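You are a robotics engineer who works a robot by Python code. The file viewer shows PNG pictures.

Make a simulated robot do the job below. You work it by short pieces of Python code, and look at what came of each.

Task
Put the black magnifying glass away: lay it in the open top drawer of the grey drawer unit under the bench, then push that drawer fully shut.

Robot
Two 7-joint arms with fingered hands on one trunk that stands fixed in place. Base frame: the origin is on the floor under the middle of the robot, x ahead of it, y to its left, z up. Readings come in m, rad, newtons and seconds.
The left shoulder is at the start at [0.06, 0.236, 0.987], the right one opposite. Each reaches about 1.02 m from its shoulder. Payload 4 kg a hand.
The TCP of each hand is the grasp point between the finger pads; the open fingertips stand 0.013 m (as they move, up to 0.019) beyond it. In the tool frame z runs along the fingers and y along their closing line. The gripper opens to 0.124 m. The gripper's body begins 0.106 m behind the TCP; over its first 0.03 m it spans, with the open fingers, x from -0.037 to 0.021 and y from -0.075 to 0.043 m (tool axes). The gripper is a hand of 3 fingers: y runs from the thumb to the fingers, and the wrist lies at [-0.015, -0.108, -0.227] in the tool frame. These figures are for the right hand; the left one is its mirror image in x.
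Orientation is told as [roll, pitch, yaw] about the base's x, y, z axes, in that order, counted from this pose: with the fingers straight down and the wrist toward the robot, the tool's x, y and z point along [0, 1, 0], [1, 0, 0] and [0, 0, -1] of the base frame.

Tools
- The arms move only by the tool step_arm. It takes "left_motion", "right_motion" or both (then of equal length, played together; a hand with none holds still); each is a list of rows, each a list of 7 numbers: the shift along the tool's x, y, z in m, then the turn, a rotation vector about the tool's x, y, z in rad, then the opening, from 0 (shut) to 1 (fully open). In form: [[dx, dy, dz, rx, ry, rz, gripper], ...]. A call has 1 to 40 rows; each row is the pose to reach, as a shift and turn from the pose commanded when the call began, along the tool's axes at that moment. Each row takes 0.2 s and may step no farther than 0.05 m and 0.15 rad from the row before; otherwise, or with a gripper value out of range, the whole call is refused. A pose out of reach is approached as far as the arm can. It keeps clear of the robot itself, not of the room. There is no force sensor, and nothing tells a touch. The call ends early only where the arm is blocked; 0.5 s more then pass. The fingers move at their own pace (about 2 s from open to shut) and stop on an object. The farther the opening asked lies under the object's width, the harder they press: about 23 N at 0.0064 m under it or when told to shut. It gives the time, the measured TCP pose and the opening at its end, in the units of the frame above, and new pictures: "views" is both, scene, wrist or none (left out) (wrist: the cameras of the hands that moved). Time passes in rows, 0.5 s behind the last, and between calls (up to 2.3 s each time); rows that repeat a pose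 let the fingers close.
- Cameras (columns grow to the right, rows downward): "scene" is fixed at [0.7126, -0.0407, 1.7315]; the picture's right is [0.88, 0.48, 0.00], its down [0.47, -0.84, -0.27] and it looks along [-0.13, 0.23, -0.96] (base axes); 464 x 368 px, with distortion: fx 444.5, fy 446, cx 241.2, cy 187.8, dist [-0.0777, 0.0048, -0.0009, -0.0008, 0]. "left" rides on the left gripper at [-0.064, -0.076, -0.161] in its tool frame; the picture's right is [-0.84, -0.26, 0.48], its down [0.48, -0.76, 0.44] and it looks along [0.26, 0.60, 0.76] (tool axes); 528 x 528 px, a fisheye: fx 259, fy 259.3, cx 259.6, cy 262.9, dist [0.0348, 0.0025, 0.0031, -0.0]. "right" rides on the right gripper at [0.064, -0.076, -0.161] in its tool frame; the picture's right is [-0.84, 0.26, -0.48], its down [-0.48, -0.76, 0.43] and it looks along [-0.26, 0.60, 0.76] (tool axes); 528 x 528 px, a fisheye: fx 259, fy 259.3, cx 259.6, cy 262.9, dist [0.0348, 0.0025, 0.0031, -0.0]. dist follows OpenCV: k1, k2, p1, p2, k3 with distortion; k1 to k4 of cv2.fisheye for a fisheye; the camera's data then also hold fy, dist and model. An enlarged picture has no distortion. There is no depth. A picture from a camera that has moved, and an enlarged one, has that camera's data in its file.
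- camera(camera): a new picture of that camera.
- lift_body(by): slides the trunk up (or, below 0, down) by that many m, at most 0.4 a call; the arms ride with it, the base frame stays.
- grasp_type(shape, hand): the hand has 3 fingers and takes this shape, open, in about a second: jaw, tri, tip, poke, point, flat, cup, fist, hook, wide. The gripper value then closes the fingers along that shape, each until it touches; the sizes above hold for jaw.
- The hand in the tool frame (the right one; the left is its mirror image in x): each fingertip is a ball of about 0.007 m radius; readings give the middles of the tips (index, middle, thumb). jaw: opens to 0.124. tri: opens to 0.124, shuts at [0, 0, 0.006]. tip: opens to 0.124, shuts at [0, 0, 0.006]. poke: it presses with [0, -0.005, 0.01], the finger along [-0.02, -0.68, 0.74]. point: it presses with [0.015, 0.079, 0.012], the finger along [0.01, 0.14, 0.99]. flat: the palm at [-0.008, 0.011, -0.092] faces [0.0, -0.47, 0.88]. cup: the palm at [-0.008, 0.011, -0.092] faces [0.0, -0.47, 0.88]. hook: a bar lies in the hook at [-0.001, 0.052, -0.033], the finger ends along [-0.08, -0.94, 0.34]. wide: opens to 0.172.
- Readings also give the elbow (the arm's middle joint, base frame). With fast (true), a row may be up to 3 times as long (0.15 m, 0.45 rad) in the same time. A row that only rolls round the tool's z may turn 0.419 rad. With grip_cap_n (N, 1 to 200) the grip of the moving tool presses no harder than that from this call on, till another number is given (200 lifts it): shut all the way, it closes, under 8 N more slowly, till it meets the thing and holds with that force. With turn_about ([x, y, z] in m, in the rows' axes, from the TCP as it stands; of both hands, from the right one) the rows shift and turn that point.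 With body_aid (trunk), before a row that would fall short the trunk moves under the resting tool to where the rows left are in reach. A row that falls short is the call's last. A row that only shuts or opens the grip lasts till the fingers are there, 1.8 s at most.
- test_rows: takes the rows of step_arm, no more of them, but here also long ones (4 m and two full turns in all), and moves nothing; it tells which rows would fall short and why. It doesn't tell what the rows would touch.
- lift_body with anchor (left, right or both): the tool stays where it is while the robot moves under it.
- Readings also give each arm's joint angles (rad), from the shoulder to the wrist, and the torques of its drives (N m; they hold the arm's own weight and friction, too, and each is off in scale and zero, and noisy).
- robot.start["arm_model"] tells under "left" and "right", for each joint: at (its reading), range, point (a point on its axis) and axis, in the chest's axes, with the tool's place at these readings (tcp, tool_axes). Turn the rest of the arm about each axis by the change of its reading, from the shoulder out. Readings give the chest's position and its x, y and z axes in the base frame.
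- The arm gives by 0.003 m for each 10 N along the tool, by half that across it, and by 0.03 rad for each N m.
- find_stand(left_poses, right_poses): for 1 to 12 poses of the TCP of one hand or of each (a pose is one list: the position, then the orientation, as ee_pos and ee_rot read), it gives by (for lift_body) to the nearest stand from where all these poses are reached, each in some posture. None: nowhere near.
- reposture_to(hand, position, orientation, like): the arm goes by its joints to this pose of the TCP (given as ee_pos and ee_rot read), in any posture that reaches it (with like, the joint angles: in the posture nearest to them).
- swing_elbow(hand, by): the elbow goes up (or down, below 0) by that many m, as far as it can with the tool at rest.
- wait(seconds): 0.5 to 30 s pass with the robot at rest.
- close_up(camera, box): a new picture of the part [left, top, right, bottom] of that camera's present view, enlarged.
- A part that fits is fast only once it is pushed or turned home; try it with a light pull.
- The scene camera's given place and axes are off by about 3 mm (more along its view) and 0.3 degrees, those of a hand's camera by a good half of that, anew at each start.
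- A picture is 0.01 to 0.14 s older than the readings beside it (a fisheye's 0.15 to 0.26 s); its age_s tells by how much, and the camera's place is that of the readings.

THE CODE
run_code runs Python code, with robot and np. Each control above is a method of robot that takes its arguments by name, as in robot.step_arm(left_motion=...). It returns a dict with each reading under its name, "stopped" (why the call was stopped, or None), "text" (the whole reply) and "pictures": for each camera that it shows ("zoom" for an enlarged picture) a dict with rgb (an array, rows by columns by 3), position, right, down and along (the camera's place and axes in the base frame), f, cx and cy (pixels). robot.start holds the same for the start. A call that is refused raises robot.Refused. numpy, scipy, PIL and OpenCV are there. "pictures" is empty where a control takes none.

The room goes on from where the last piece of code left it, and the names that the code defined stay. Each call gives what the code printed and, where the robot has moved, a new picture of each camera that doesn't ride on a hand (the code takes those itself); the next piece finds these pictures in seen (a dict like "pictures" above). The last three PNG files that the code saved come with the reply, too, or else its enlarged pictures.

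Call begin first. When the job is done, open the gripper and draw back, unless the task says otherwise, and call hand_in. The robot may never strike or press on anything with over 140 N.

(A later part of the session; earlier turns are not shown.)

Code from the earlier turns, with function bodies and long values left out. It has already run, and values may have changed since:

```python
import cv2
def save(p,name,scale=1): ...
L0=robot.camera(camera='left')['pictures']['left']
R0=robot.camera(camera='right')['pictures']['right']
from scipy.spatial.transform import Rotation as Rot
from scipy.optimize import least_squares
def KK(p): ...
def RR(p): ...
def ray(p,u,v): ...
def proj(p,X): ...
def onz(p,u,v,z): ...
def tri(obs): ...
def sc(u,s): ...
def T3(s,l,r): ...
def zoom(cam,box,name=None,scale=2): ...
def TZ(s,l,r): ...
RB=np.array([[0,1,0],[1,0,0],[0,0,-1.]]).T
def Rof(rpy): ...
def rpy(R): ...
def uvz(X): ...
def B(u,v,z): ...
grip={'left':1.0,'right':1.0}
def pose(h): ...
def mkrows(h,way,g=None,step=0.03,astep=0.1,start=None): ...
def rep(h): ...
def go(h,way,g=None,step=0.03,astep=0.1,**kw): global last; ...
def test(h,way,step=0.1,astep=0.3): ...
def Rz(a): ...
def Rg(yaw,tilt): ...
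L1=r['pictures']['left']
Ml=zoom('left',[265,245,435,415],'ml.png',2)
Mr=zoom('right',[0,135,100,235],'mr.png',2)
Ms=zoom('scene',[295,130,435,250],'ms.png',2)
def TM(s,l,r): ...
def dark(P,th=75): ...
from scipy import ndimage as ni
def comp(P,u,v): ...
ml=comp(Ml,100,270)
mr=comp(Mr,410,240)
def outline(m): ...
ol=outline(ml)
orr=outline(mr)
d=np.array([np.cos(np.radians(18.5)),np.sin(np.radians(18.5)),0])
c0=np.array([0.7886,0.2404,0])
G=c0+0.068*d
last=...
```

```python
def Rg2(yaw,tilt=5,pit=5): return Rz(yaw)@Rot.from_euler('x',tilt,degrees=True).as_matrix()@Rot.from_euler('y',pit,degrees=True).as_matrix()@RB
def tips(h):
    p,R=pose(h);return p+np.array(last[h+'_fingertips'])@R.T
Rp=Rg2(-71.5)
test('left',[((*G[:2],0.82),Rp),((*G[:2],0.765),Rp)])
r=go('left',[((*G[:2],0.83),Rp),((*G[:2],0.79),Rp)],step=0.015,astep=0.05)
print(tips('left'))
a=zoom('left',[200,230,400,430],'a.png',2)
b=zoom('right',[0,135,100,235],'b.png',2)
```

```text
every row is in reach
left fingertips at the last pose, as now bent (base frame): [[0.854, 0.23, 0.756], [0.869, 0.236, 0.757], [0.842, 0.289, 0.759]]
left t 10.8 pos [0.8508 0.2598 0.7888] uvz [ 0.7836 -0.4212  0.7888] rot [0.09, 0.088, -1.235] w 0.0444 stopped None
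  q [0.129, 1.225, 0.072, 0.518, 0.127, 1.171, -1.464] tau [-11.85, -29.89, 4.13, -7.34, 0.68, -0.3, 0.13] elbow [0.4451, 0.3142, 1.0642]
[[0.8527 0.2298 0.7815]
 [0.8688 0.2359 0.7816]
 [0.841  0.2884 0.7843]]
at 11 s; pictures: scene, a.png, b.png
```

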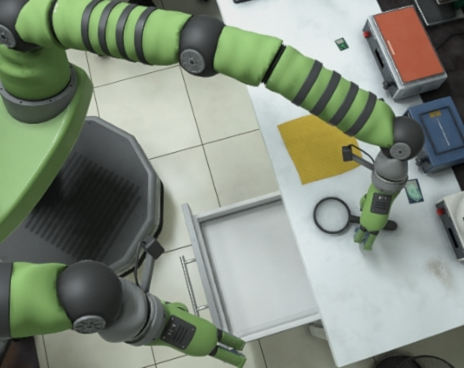

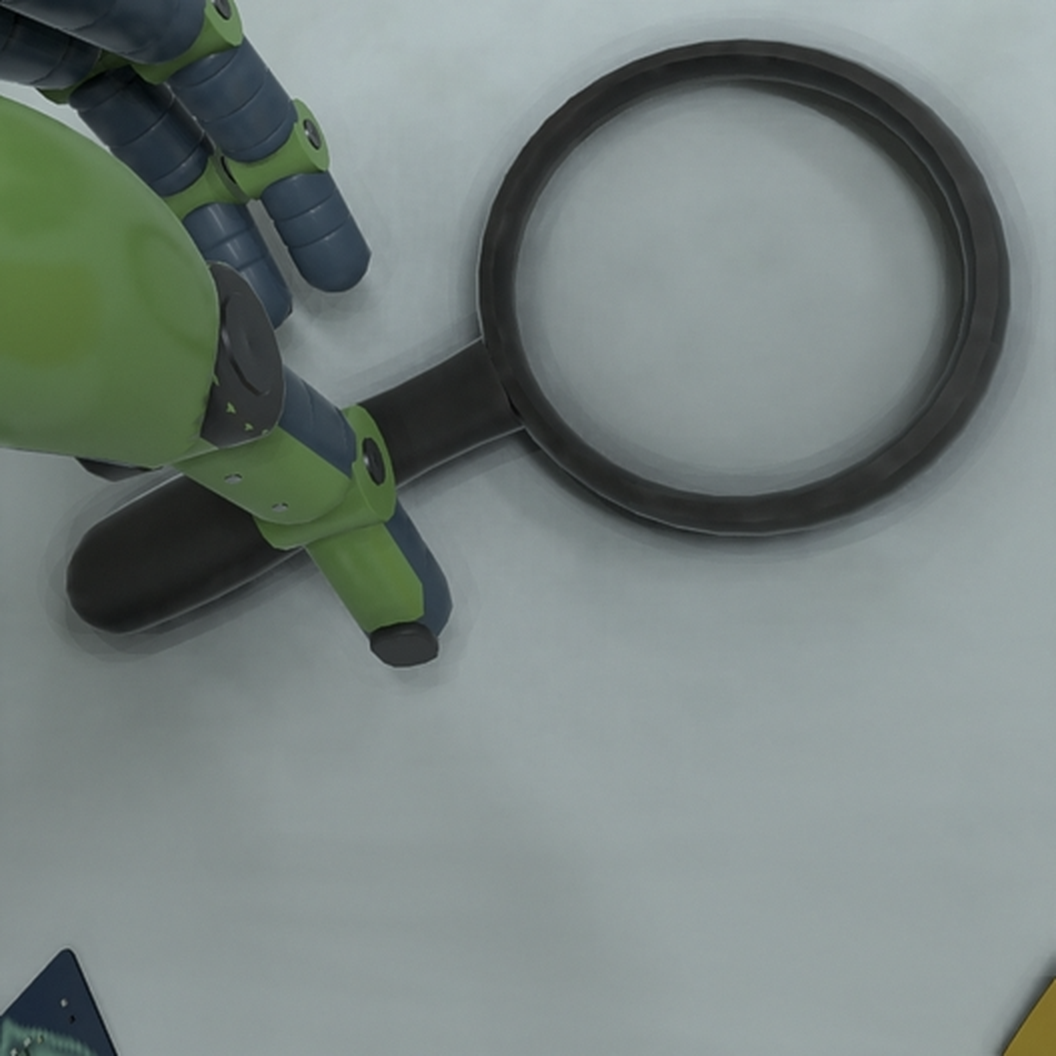

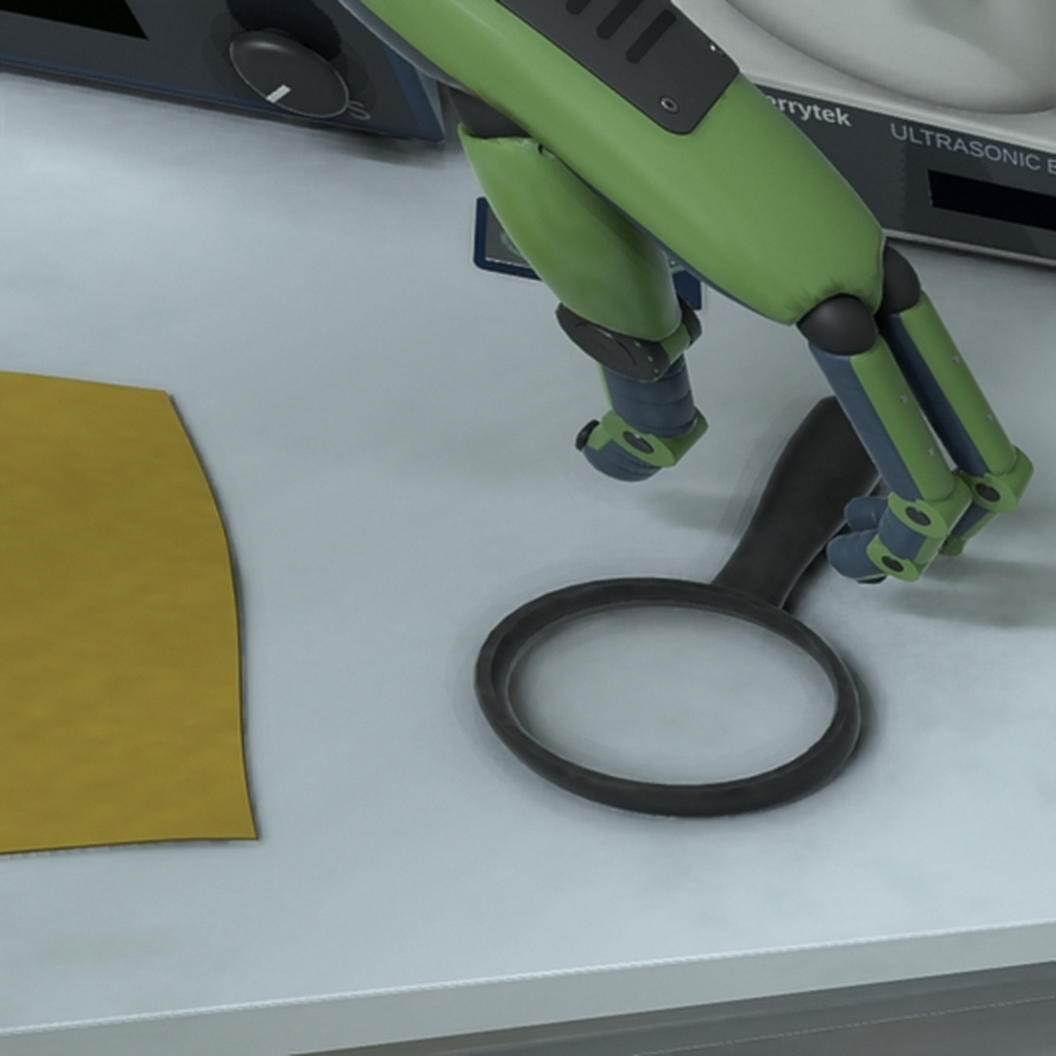

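```python
print('tips in a',proj(a,tips('left'))*2);print('tips in b',proj(b,tips('left'))*2)
oa=outline(comp(a,240,195))
n=np.array([-d[1],d[0],0])
for z in (0.758,0.762,0.766):
    X=np.array([onz(a,u,v,z) for u,v in oa]);s=(X-c0)@d;t=(X-c0)@n
    ring=s<0.03
    f=least_squares(lambda p:np.hypot(s[ring]-p[0],t[ring]-p[1])-p[2],[0,0,.04]).x
    print(z,f,[ (k,round((t[abs(s-k)<.002].max()+t[abs(s-k)<.002].min())/2,4),round(np.ptp(t[abs(s-k)<.002]),4)) for k in (.05,.055,.06)])
print('card',tri([(a,sc(68,2),sc(948,2)),(Ml,sc(60,2),sc(918,2)),(Mr,sc(701,2),sc(310,2)),(Ms,sc(738,2),sc(461,2))]))
print('card',tri([(a,sc(68,2),sc(948,2)),(Mr,sc(701,2),sc(310,2))]))
T=tips('left')-c0;print(np.c_[T@d,T@n,T[:,2]])
```

```text
tips in a [[332.0865 244.9812]
 [259.0959 292.2593]
 [402.5778 585.3155]]
tips in b [[865.1251 569.1005]
 [882.5385 534.2518]
 [637.0515 470.8795]]
0.758 [ 0.0039 -0.0017  0.0426] [(0.05, np.float64(-0.0002), np.float64(0.0193)), (0.055, np.float64(-0.0003), np.float64(0.0186)), (0.06, np.float64(-0.0004), np.float64(0.0182))]
0.762 [ 0.0036 -0.0003  0.0417] [(0.05, np.float64(0.001), np.float64(0.0187)), (0.055, np.float64(0.001), np.float64(0.0182)), (0.06, np.float64(0.0008), np.float64(0.0179))]
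0.766 [0.0032 0.001  0.0408] [(0.05, np.float64(0.0023), np.float64(0.0183)), (0.055, np.float64(0.0023), np.float64(0.0177)), (0.06, np.float64(0.0021), np.float64(0.0176))]
card (array([0.9348, 0.3504, 0.7549]), array([0.0012, 0.0013, 0.0023, 0.0017]))
card (array([0.9324, 0.3495, 0.758 ]), array([0.0015, 0.0015]))
[[ 0.0574 -0.0304  0.7815]
 [ 0.0747 -0.0297  0.7816]
 [ 0.0649  0.0289  0.7843]]
at 11 s; pictures: none, as the robot has not moved
```

```python
tgt=c0+0.070*d+0.0003*n
r=go('left',[((*tgt[:2],0.78),Rp),((*tgt[:2],0.770),Rp)],step=0.005,astep=0.05)
T=tips('left')-c0;print(np.c_[T@d,T@n,T[:,2]])
a=zoom('left',[200,230,400,430],'a.png',2)
b=zoom('right',[30,150,100,220],'b.png',2)
```

```text
left t 12.8 pos [0.8558 0.2633 0.7701] uvz [ 0.7896 -0.4223  0.7701] rot [0.09, 0.086, -1.243] w 0.0444 stopped None
  q [0.14, 1.285, 0.075, 0.44, 0.127, 1.201, -1.482] tau [-11.37, -30.7, 3.87, -7.02, 0.7, -0.17, 0.15] elbow [0.4469, 0.3102, 1.0409]
[[ 0.063  -0.0286  0.7628]
 [ 0.0803 -0.0281  0.7629]
 [ 0.071   0.0306  0.7656]]
at 13 s; pictures: scene, a.png, b.png
```

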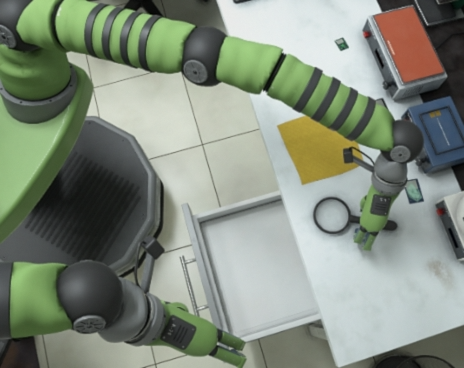

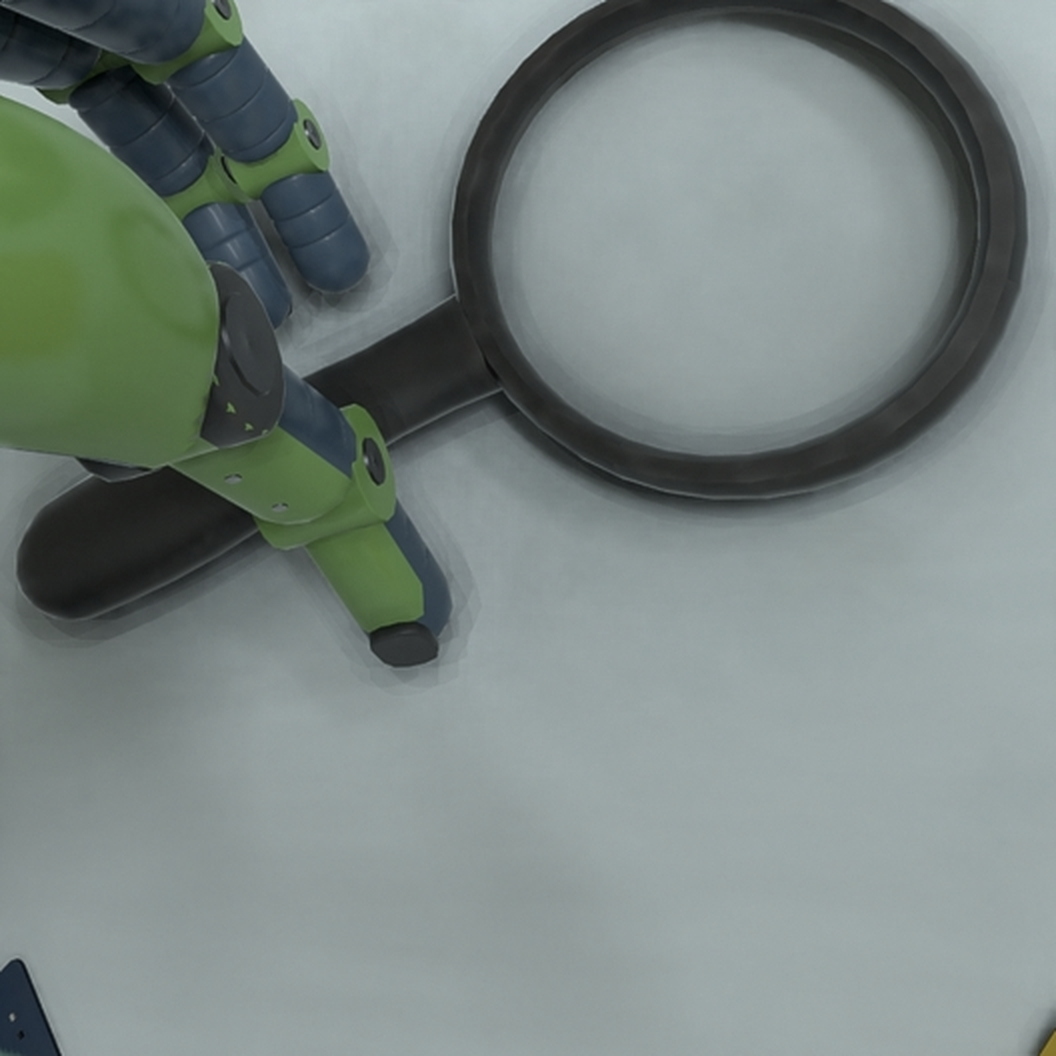

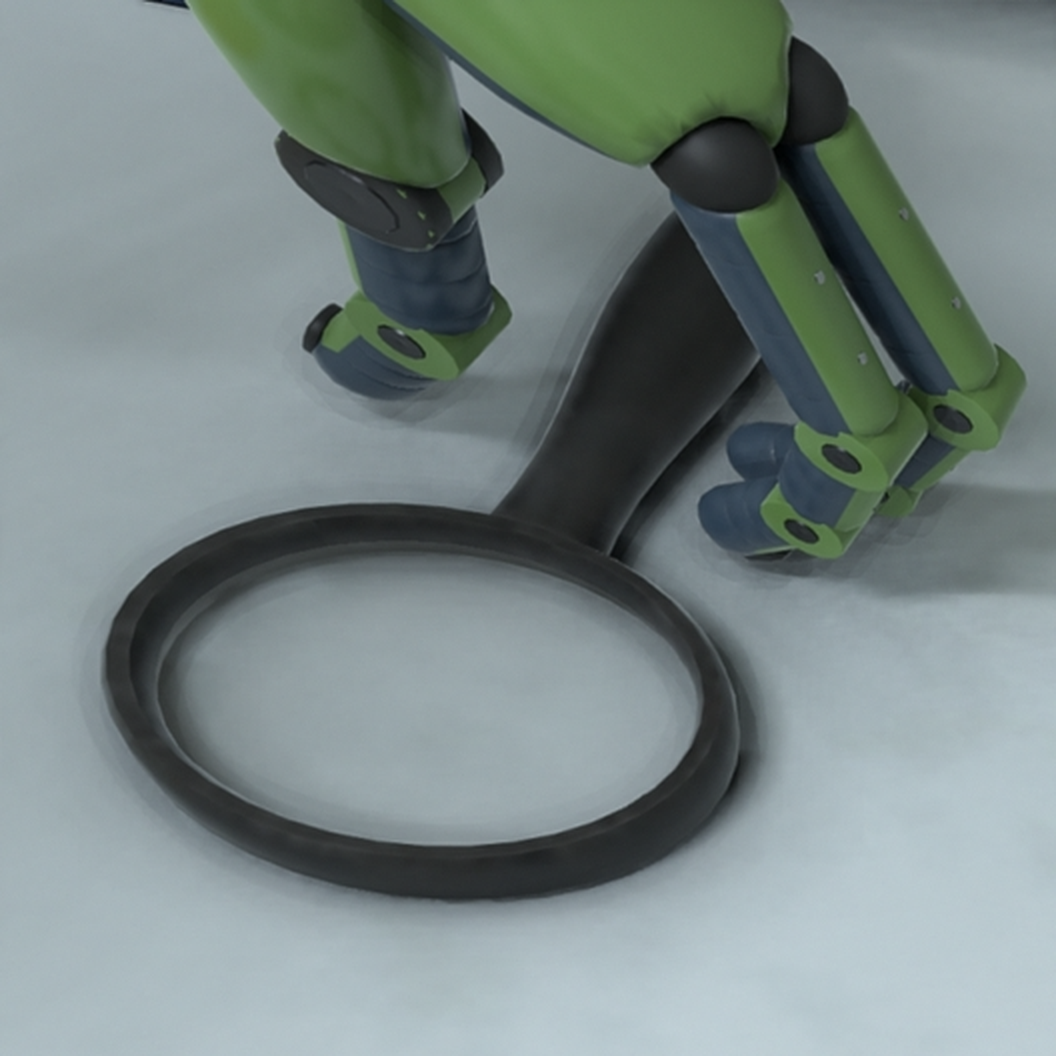

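```python
def rel(h,dp,g=None,n=None,step=0.005,hold=0,**kw):
    global last
    p,R=pose(h);dp=np.array(dp,float);g=grip[h] if g is None else g;grip[h]=g
    n=n or max(1,int(np.ceil(np.linalg.norm(dp)/step)))
    rows=[[*map(float,R.T@dp*i/n),0,0,0,float(g)] for i in range(1,n+1)]
    rows+=[rows[-1]]*hold
    last=robot.step_arm(**{h+'_motion':rows},**kw);rep(h);return last
rel('left',[0,0,-0.0015]);print(last['left_fingertips'])
rel('left',[0,0,0],g=0.22,hold=1)
rel('left',[0,0,0],g=0.0,hold=4,grip_cap_n=16)
print(last['left_fingertips'])
T=tips('left')-c0;print(np.c_[T@d,T@n,T[:,2]])
a=zoom('left',[200,210,420,430],'a.png',2)
b=zoom('right',[30,150,100,220],'b.png',2)
```

```text
left t 13.3 pos [0.8553 0.2627 0.7698] uvz [ 0.7888 -0.4223  0.7698] rot [0.09, 0.086, -1.243] w 0.0444 stopped None
  q [0.14, 1.286, 0.075, 0.44, 0.127, 1.199, -1.482] tau [-11.53, -30.32, 3.93, -7.02, 0.7, -0.26, 0.11] elbow [0.45, 0.3084, 1.0388]
[[-0.0085, 0.0295, 0.004], [0.0087, 0.029, 0.0055], [-0.0005, -0.0297, 0.0071]]
left t 14.6 pos [0.854  0.2633 0.7688] uvz [ 0.7883 -0.421   0.7688] rot [0.09, 0.086, -1.243] w 0.0257 stopped None
  q [0.141, 1.283, 0.075, 0.449, 0.127, 1.194, -1.485] tau [-11.38, -30.55, 3.88, -7.07, 0.69, -0.19, 0.14] elbow [0.4483, 0.3126, 1.0408]
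left t 16.4 pos [0.8568 0.2635 0.77  ] uvz [ 0.7904 -0.4228  0.77  ] rot [0.081, 0.085, -1.245] w 0.0134 stopped None
  q [0.14, 1.302, 0.075, 0.403, 0.129, 1.223, -1.477] tau [-10.93, -27.53, 3.37, -6.18, 0.47, -0.07, 0.17] elbow [0.4521, 0.3073, 1.0325]
[[-0.0075, 0.0111, 0.0041], [0.0088, 0.0132, 0.0052], [0.0, -0.0149, 0.0085]]
[[ 0.0649 -0.0104  0.7644]
 [ 0.0812 -0.0125  0.7644]
 [ 0.0726  0.0158  0.7628]]
at 16 s; pictures: scene, a.png, b.png
```

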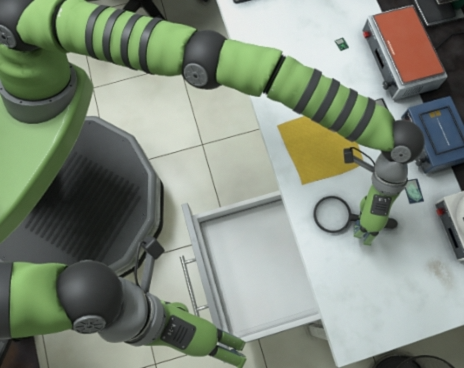

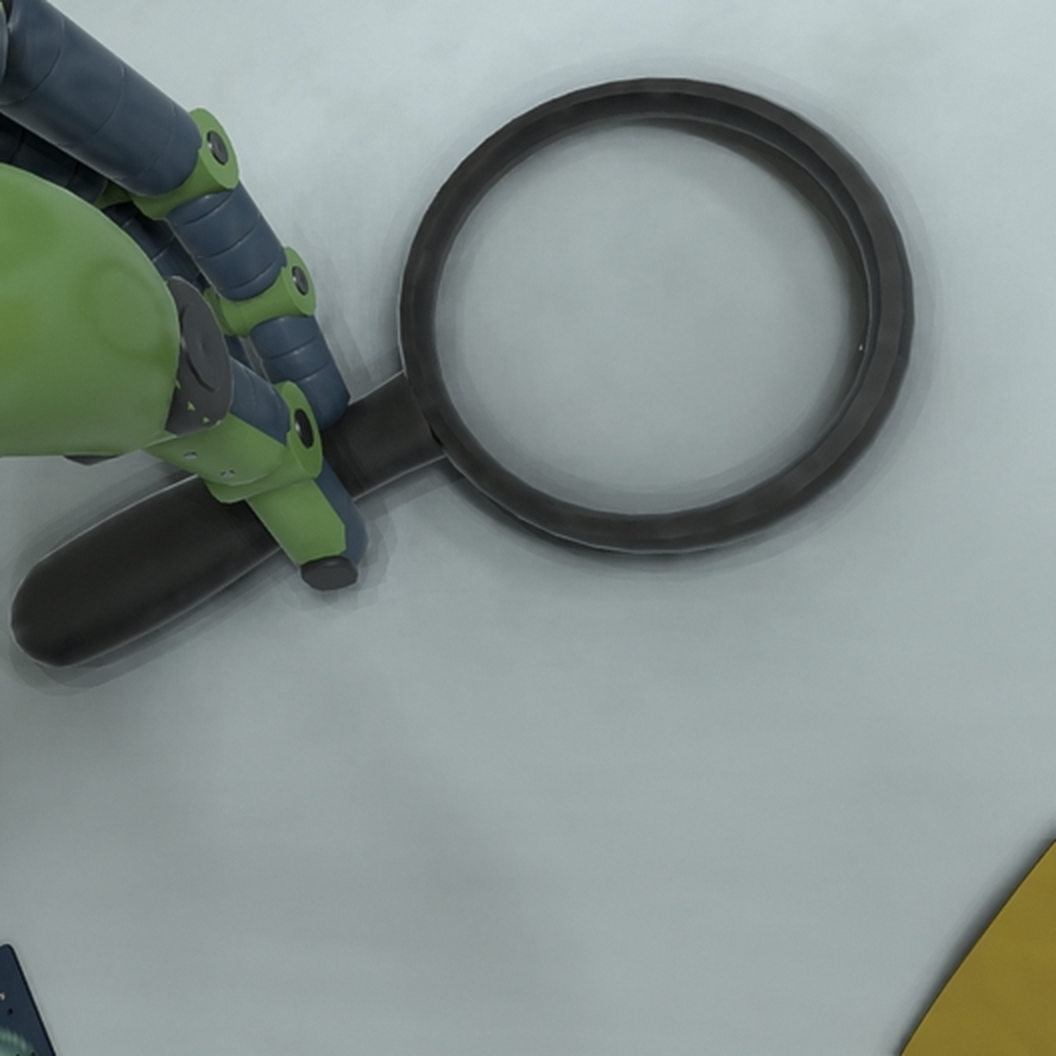

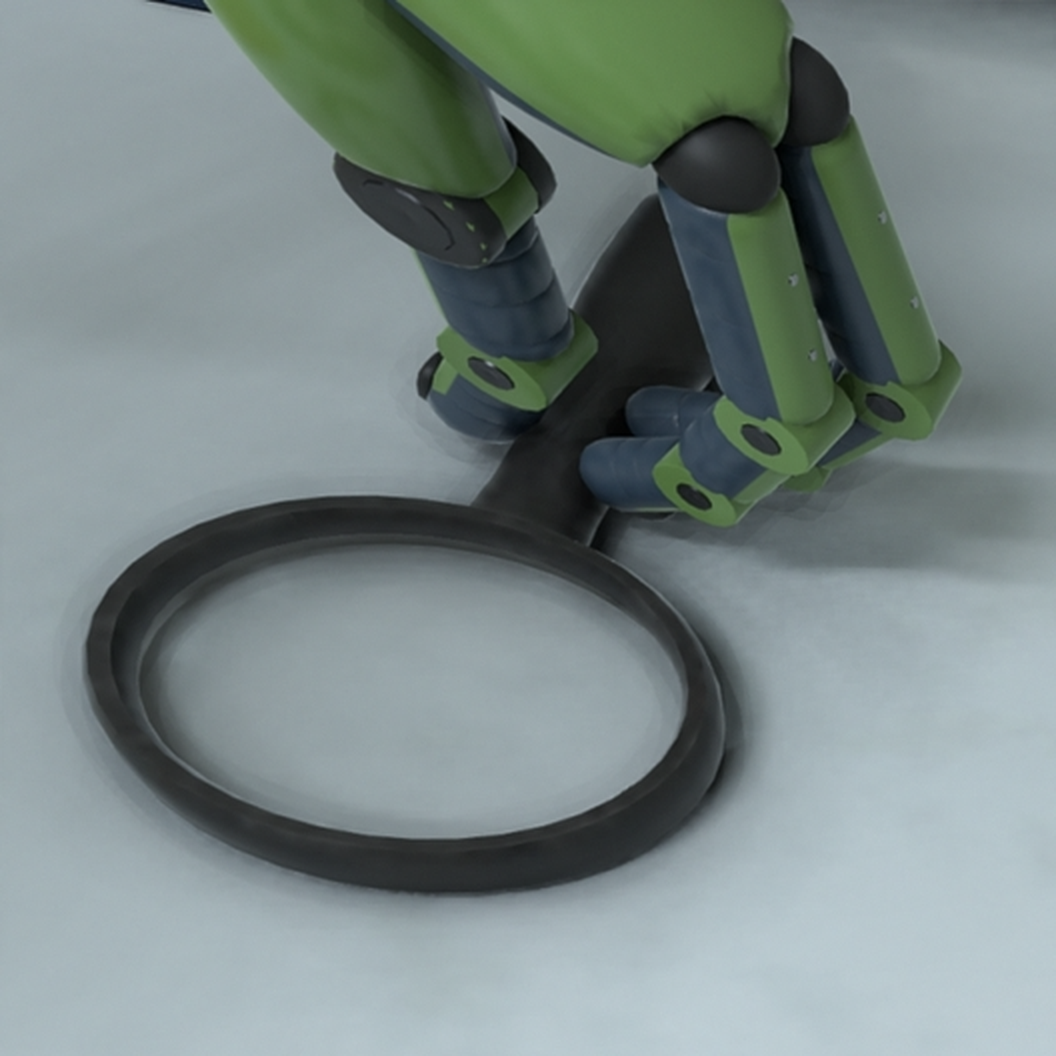

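```python
rel('left',[0,0,0],g=0.27,hold=3)
print(tips('left')[:,2])
for i in range(4):
    rel('left',[0,0,-0.0012],hold=1)
    print('   tips',tips('left')[:,2],last['left_fingertips'])
    if last['left_joint torques'][1]>-27.5: break
```

```text
left t 18.1 pos [0.8549 0.2633 0.7674] uvz [ 0.7889 -0.4216  0.7674] rot [0.081, 0.085, -1.245] w 0.0332 stopped None
  q [0.141, 1.3, 0.075, 0.41, 0.127, 1.22, -1.478] tau [-11.43, -30.71, 3.81, -7.1, 0.69, -0.18, 0.14] elbow [0.4521, 0.3073, 1.0325]
[0.76   0.7619 0.7615]
left t 18.7 pos [0.8548 0.2637 0.7684] uvz [ 0.7891 -0.4213  0.7684] rot [0.081, 0.085, -1.245] w 0.0332 stopped None
  q [0.14, 1.302, 0.075, 0.408, 0.127, 1.22, -1.478] tau [-11.52, -30.25, 3.72, -7.37, 0.7, -0.24, 0.14] elbow [0.4489, 0.3058, 1.0297]
   tips [0.761  0.7629 0.7625] [[-0.0084, 0.0229, 0.0048], [0.0088, 0.0237, 0.0042], [0.0002, -0.0245, 0.0081]]
left t 19.3 pos [0.8548 0.2631 0.7657] uvz [ 0.7887 -0.4217  0.7657] rot [0.081, 0.085, -1.245] w 0.0332 stopped None
  q [0.141, 1.302, 0.075, 0.414, 0.127, 1.216, -1.478] tau [-11.06, -31.14, 3.96, -6.89, 0.74, -0.26, 0.1] elbow [0.4478, 0.3064, 1.034]
   tips [0.7583 0.7602 0.7598] [[-0.0084, 0.0229, 0.0048], [0.0088, 0.0237, 0.0042], [0.0002, -0.0245, 0.0081]]
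left t 19.9 pos [0.8549 0.2626 0.7652] uvz [ 0.7884 -0.4221  0.7652] rot [0.081, 0.085, -1.245] w 0.0338 stopped None
  q [0.141, 1.304, 0.077, 0.412, 0.129, 1.215, -1.478] tau [-11.04, -29.08, 3.69, -6.82, 0.59, -0.12, 0.14] elbow [0.4507, 0.3082, 1.031]
   tips [0.7578 0.7597 0.7593] [[-0.0084, 0.0229, 0.0048], [0.0088, 0.0237, 0.0042], [0.0002, -0.0245, 0.0081]]
left t 20.5 pos [0.8537 0.264  0.7662] uvz [ 0.7886 -0.4203  0.7662] rot [0.082, 0.085, -1.247] w 0.0347 stopped None
  q [0.141, 1.311, 0.077, 0.398, 0.129, 1.223, -1.48] tau [-10.41, -29.07, 3.56, -6.59, 0.53, -0.33, 0.05] elbow [0.4512, 0.3072, 1.0301]
   tips [0.7591 0.7607 0.7603] [[-0.0086, 0.0235, 0.0044], [0.0088, 0.0237, 0.0042], [0.0002, -0.0245, 0.0081]]
at 20 s; pictures: scene
```

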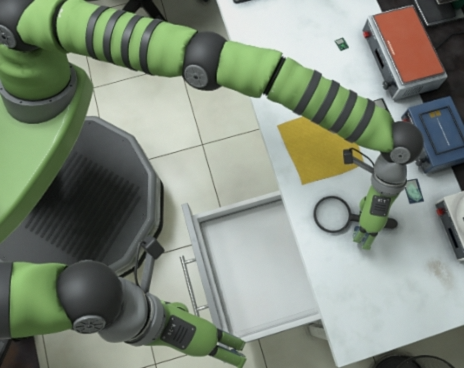

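```python
rel('left',[0,0,0.0003],g=0.0,hold=6,grip_cap_n=16)
print(last['left_fingertips'])
T=tips('left')-c0;print(np.c_[T@d,T@n,T[:,2]])
a=zoom('left',[200,210,420,430],'a.png',2)
b=zoom('right',[30,150,100,220],'b.png',2)
```

```text
left t 22.6 pos [0.8539 0.2645 0.766 ] uvz [ 0.7891 -0.4201  0.766 ] rot [0.081, 0.087, -1.244] w 0.014 stopped None
  q [0.141, 1.311, 0.075, 0.396, 0.127, 1.222, -1.478] tau [-11.25, -29.38, 3.65, -6.51, 0.66, -0.21, 0.12] elbow [0.4512, 0.3072, 1.0301]
[[-0.0073, 0.0124, 0.005], [0.0094, 0.0141, 0.0054], [0.0015, -0.0143, 0.0082]]
[[ 0.0627 -0.0098  0.7594]
 [ 0.0794 -0.0115  0.7602]
 [ 0.0717  0.0171  0.7592]]
at 23 s; pictures: scene, a.png, b.png
```

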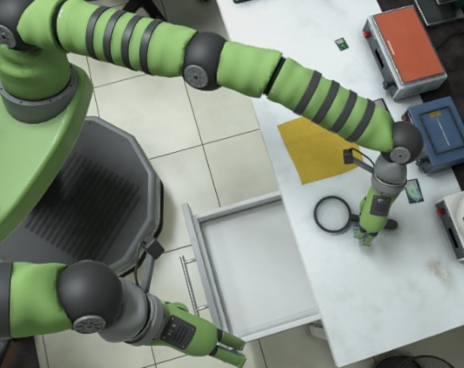

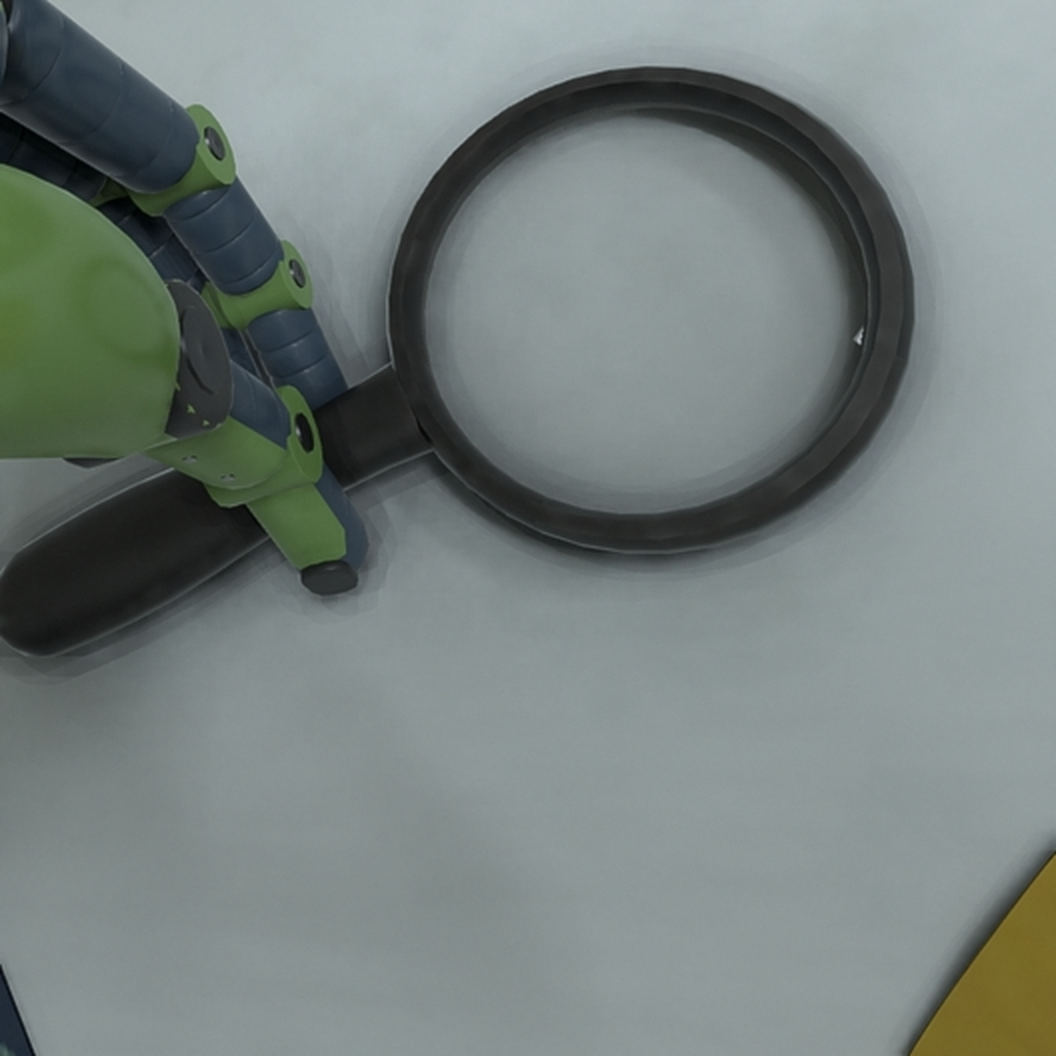

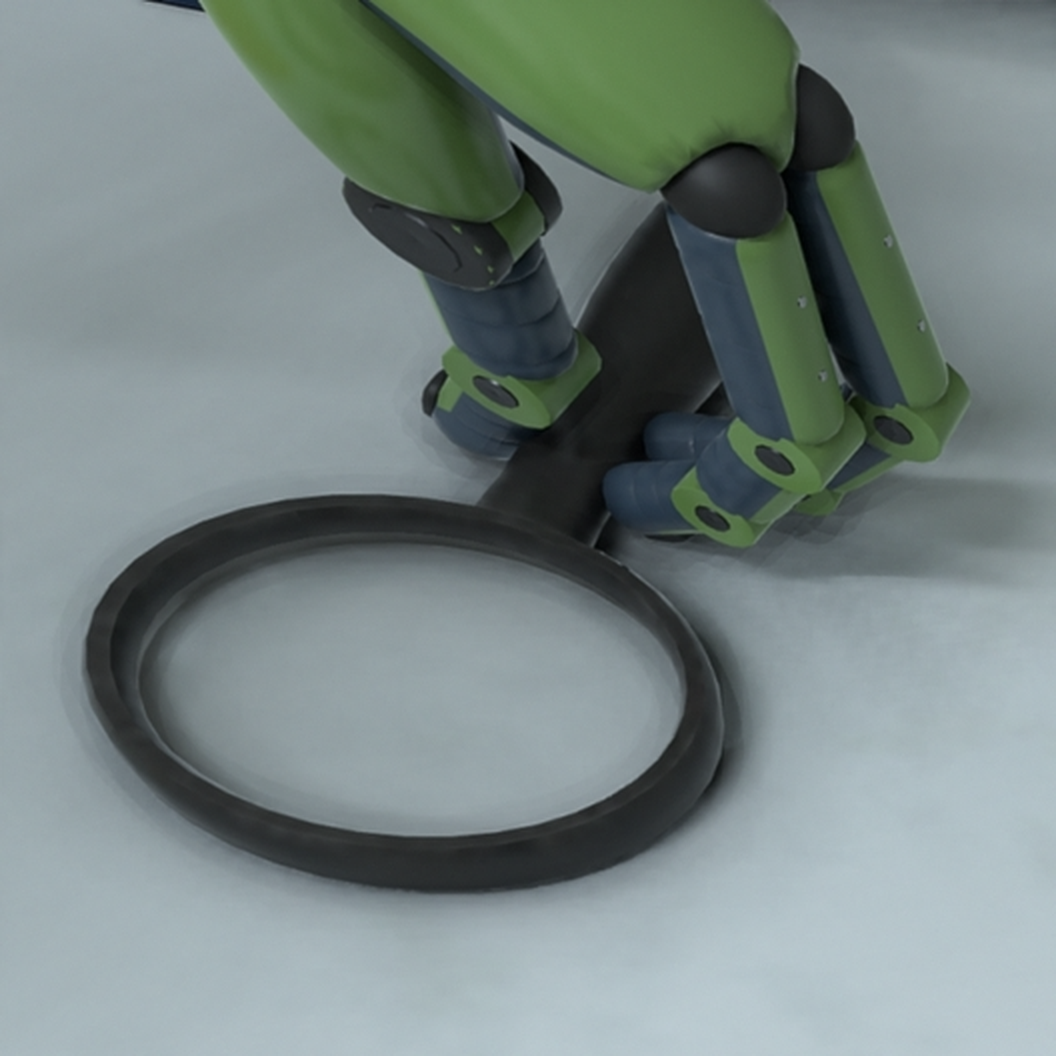

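```python
Pgrasp=pose('left')
rel('left',[0,0,0.012],step=0.003,hold=3)
print(last['left_fingertips'])
a=zoom('left',[200,210,420,430],'a.png',2)
b=zoom('right',[30,150,100,220],'b.png',2)
```

```text
left t 24.1 pos [0.8547 0.2636 0.775 ] uvz [ 0.789  -0.4213  0.775 ] rot [0.081, 0.085, -1.244] w 0.0138 stopped None
  q [0.136, 1.299, 0.075, 0.396, 0.127, 1.234, -1.471] tau [-11.84, -30.99, 3.82, -7.58, 0.8, -0.14, 0.18] elbow [0.4503, 0.3045, 1.0339]
[[-0.0073, 0.0124, 0.005], [0.009, 0.0151, 0.0049], [0.0015, -0.0143, 0.0082]]
at 24 s; pictures: scene, a.png, b.png
```

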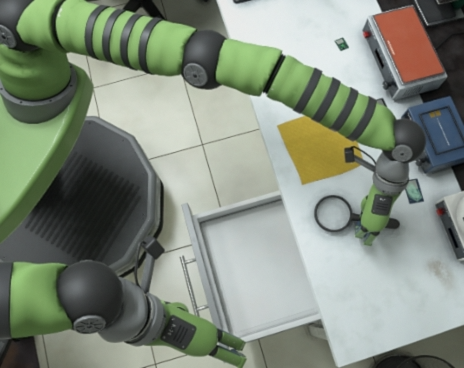

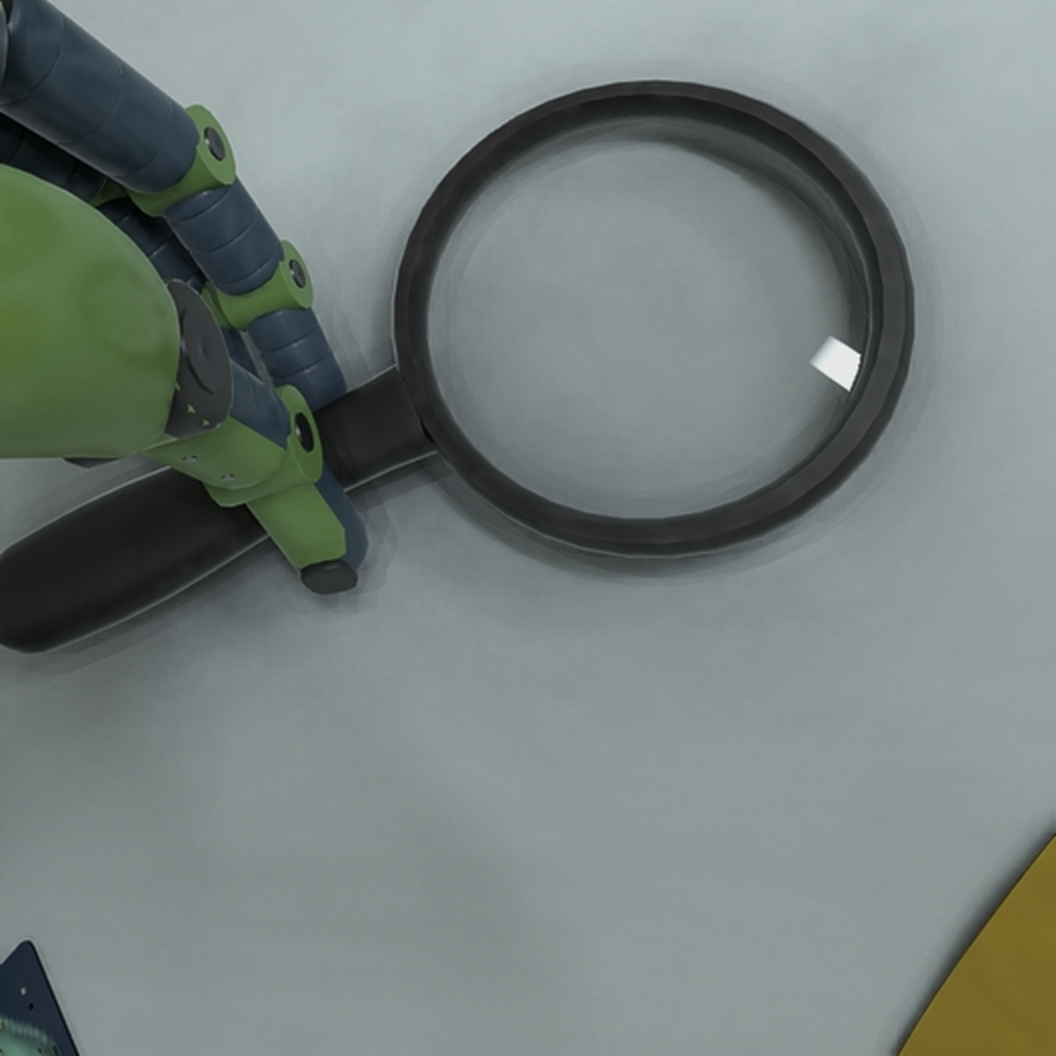

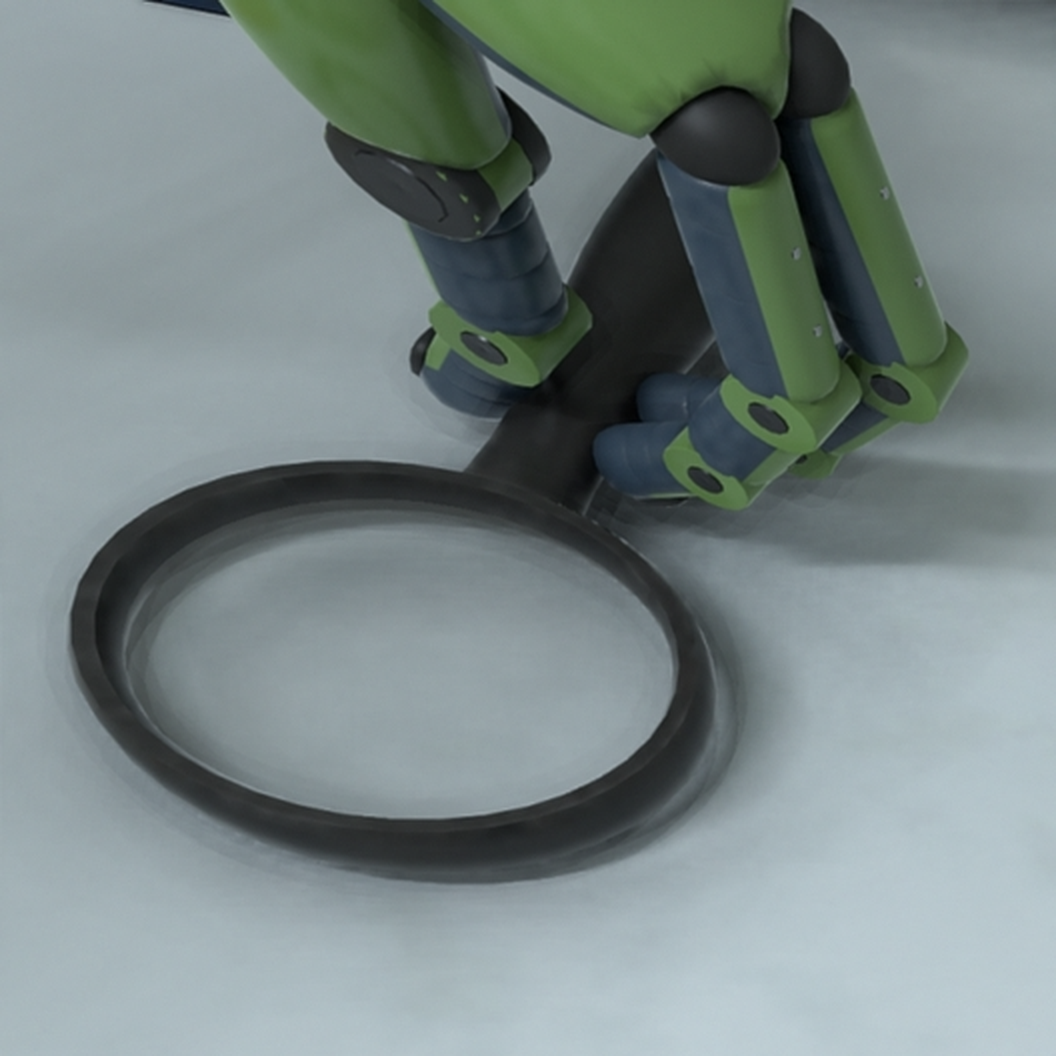

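```python
def ringinfo(P,seed=(205,175)):
    m=comp(P,*seed);o=outline(m);o=o[o[:,0]>230]
    return cv2.fitEllipse(o.astype(np.float32))
print(ringinfo(a))
rel('left',[0,0,0],hold=2,grip_cap_n=23)
rel('left',[0,0,0.02],step=0.004,hold=3)
print(last['left_fingertips'])
a=zoom('left',[200,210,420,430],'a.png',2)
b=zoom('right',[30,140,100,210],'b.png',2)
print(ringinfo(a))
```

```text
((324.27923583984375, 160.18113708496094), (238.2371368408203, 263.15045166015625), 84.4939956665039)
left t 24.9 pos [0.8547 0.2636 0.775 ] uvz [ 0.789  -0.4213  0.775 ] rot [0.08, 0.086, -1.244] w 0.0134 stopped None
  q [0.136, 1.299, 0.075, 0.396, 0.127, 1.234, -1.471] tau [-11.56, -31.21, 3.85, -7.66, 0.79, -0.11, 0.19] elbow [0.4503, 0.3045, 1.0339]
left t 26.7 pos [0.8541 0.2625 0.7976] uvz [ 0.7878 -0.4216  0.7976] rot [0.08, 0.088, -1.244] w 0.0134 stopped None
  q [0.126, 1.283, 0.075, 0.375, 0.124, 1.267, -1.456] tau [-11.24, -31.46, 3.82, -7.16, 0.84, -0.25, 0.13] elbow [0.4485, 0.306, 1.0437]
[[-0.0091, 0.0117, 0.004], [0.0104, 0.0151, 0.0054], [0.001, -0.0145, 0.0079]]
((328.5961608886719, 163.29383850097656), (239.569580078125, 260.22503662109375), 93.90817260742188)
at 27 s; pictures: scene, a.png, b.png
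```

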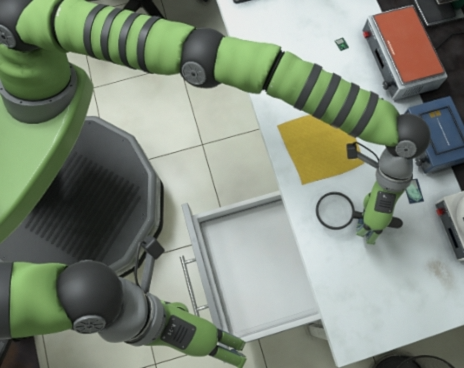

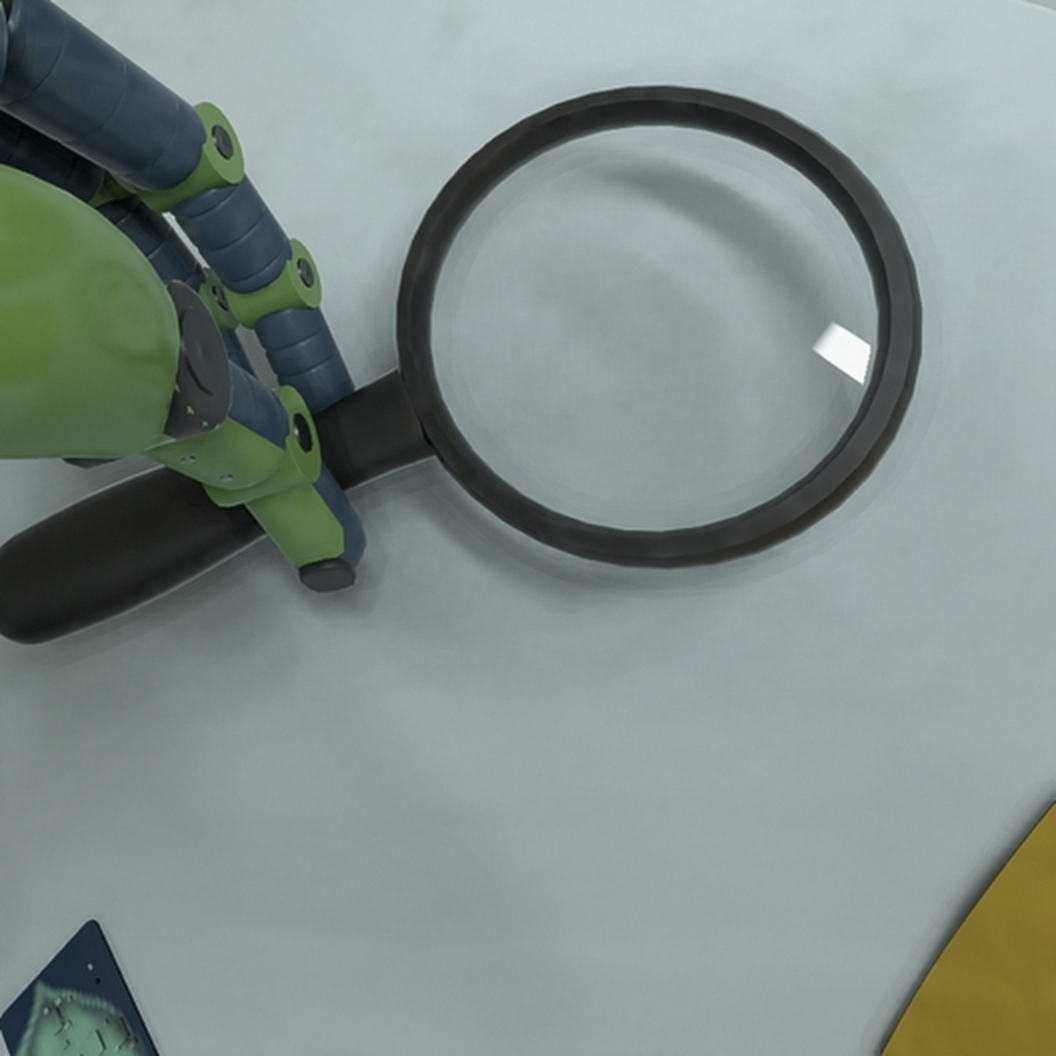

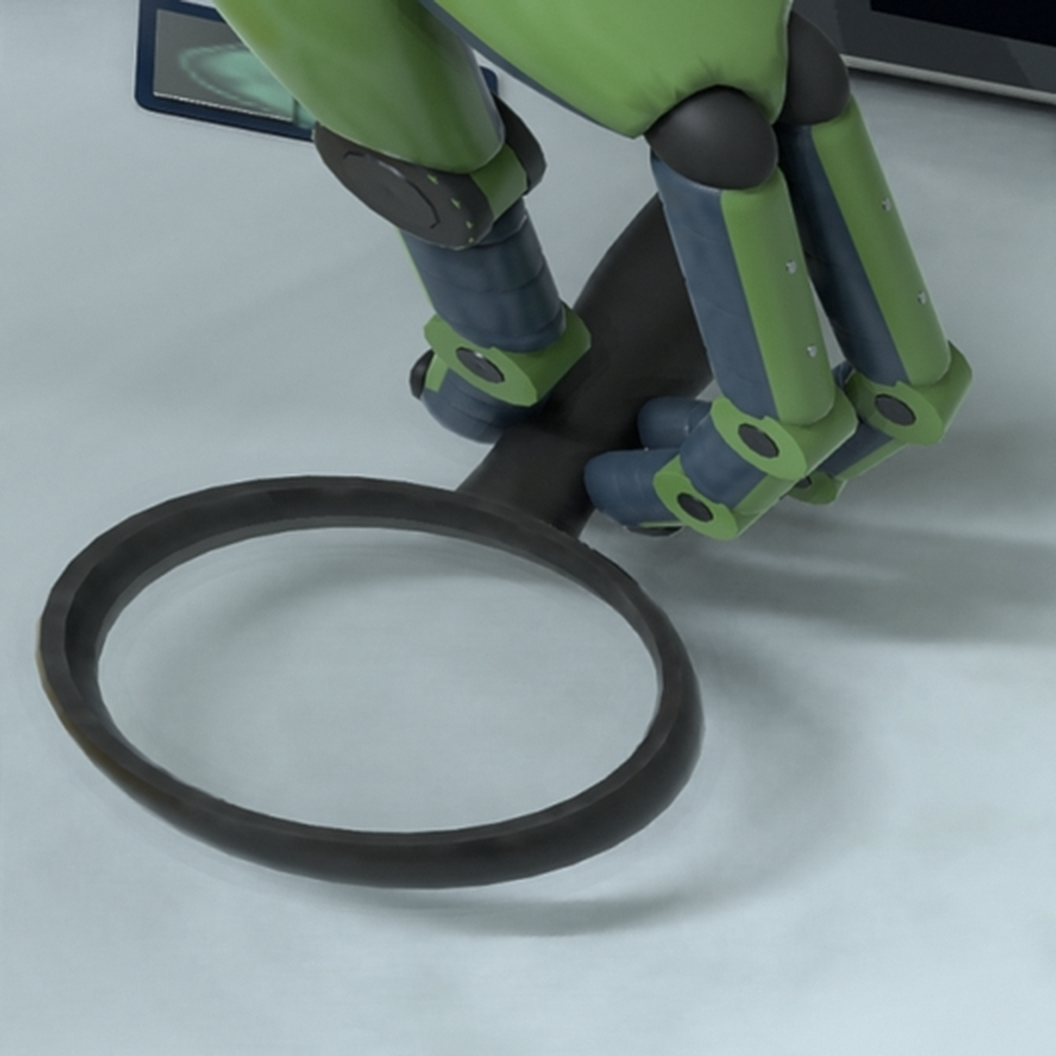

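```python
wayR=[((0.50,-0.33,1.02),Rg(20,0))]
test('right',wayR)
wayL=[((0.845,0.255,0.82),Rp),(B(0.68,-0.42,0.82),Rg2(-55)),(B(0.55,-0.41,0.82),Rg2(0)),(B(0.52,-0.41,0.82),Rg2(45.2))]
test('left',wayL)
print(robot.find_stand(left_poses=[[*map(float,B(0.52,-0.41,z)),*map(float,rpy(Rg2(45.2)))] for z in (0.5,0.6)])['text'])
r=go('right',wayR,step=0.025,astep=0.06,views='wrist')
R1=r['pictures']['right'];save(R1,'r1.png',1.7)
```

```text
every row is in reach
right fingertips at the last pose, as now bent (base frame): [[0.562, -0.299, 1.017], [0.568, -0.315, 1.017], [0.435, -0.354, 1.019]]
every row is in reach
left fingertips at the last pose, as now bent (base frame): [[0.672, 0.084, 0.811], [0.661, 0.099, 0.812], [0.646, 0.072, 0.811]]
by: -0.1
right t 30.6 pos [ 0.5004 -0.3295  1.0214] uvz [ 0.1184 -0.5873  1.0214] rot [0.004, 0.0, 0.348] w 0.1237 stopped None
  q [0.093, -0.134, -0.038, 2.089, -0.014, 0.576, -0.579] tau [-2.77, -6.67, 4.81, -7.68, 0.25, -0.63, 0.08] elbow [0.0443, -0.3727, 1.3626]
at 31 s; pictures: scene, r1.png
```

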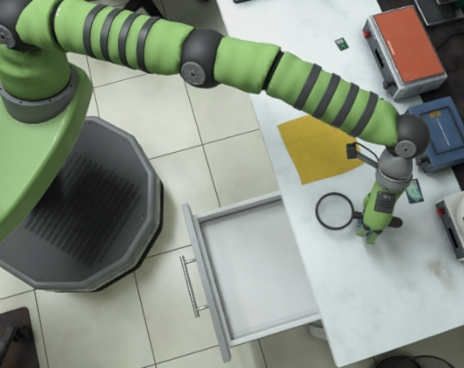

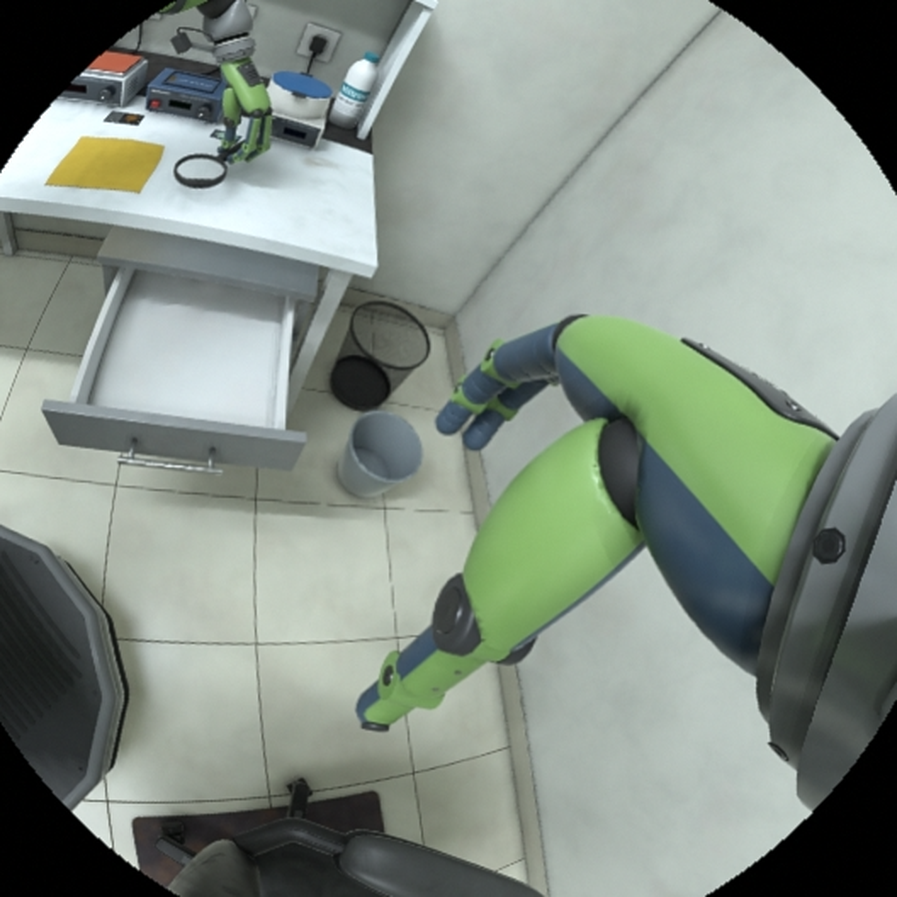

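```python
Dr=zoom('right',[15,115,205,295],'dr.png',2)
Ds=zoom('scene',[165,180,335,368],'ds.png',2)
a=zoom('left',[200,210,420,430],'a.png',1);print(ringinfo(a))
```

```text
((325.2946472167969, 161.39781188964844), (236.46347045898438, 252.2523651123047), 94.17686462402344)
at 31 s; pictures: dr.png, ds.png, a.png
```

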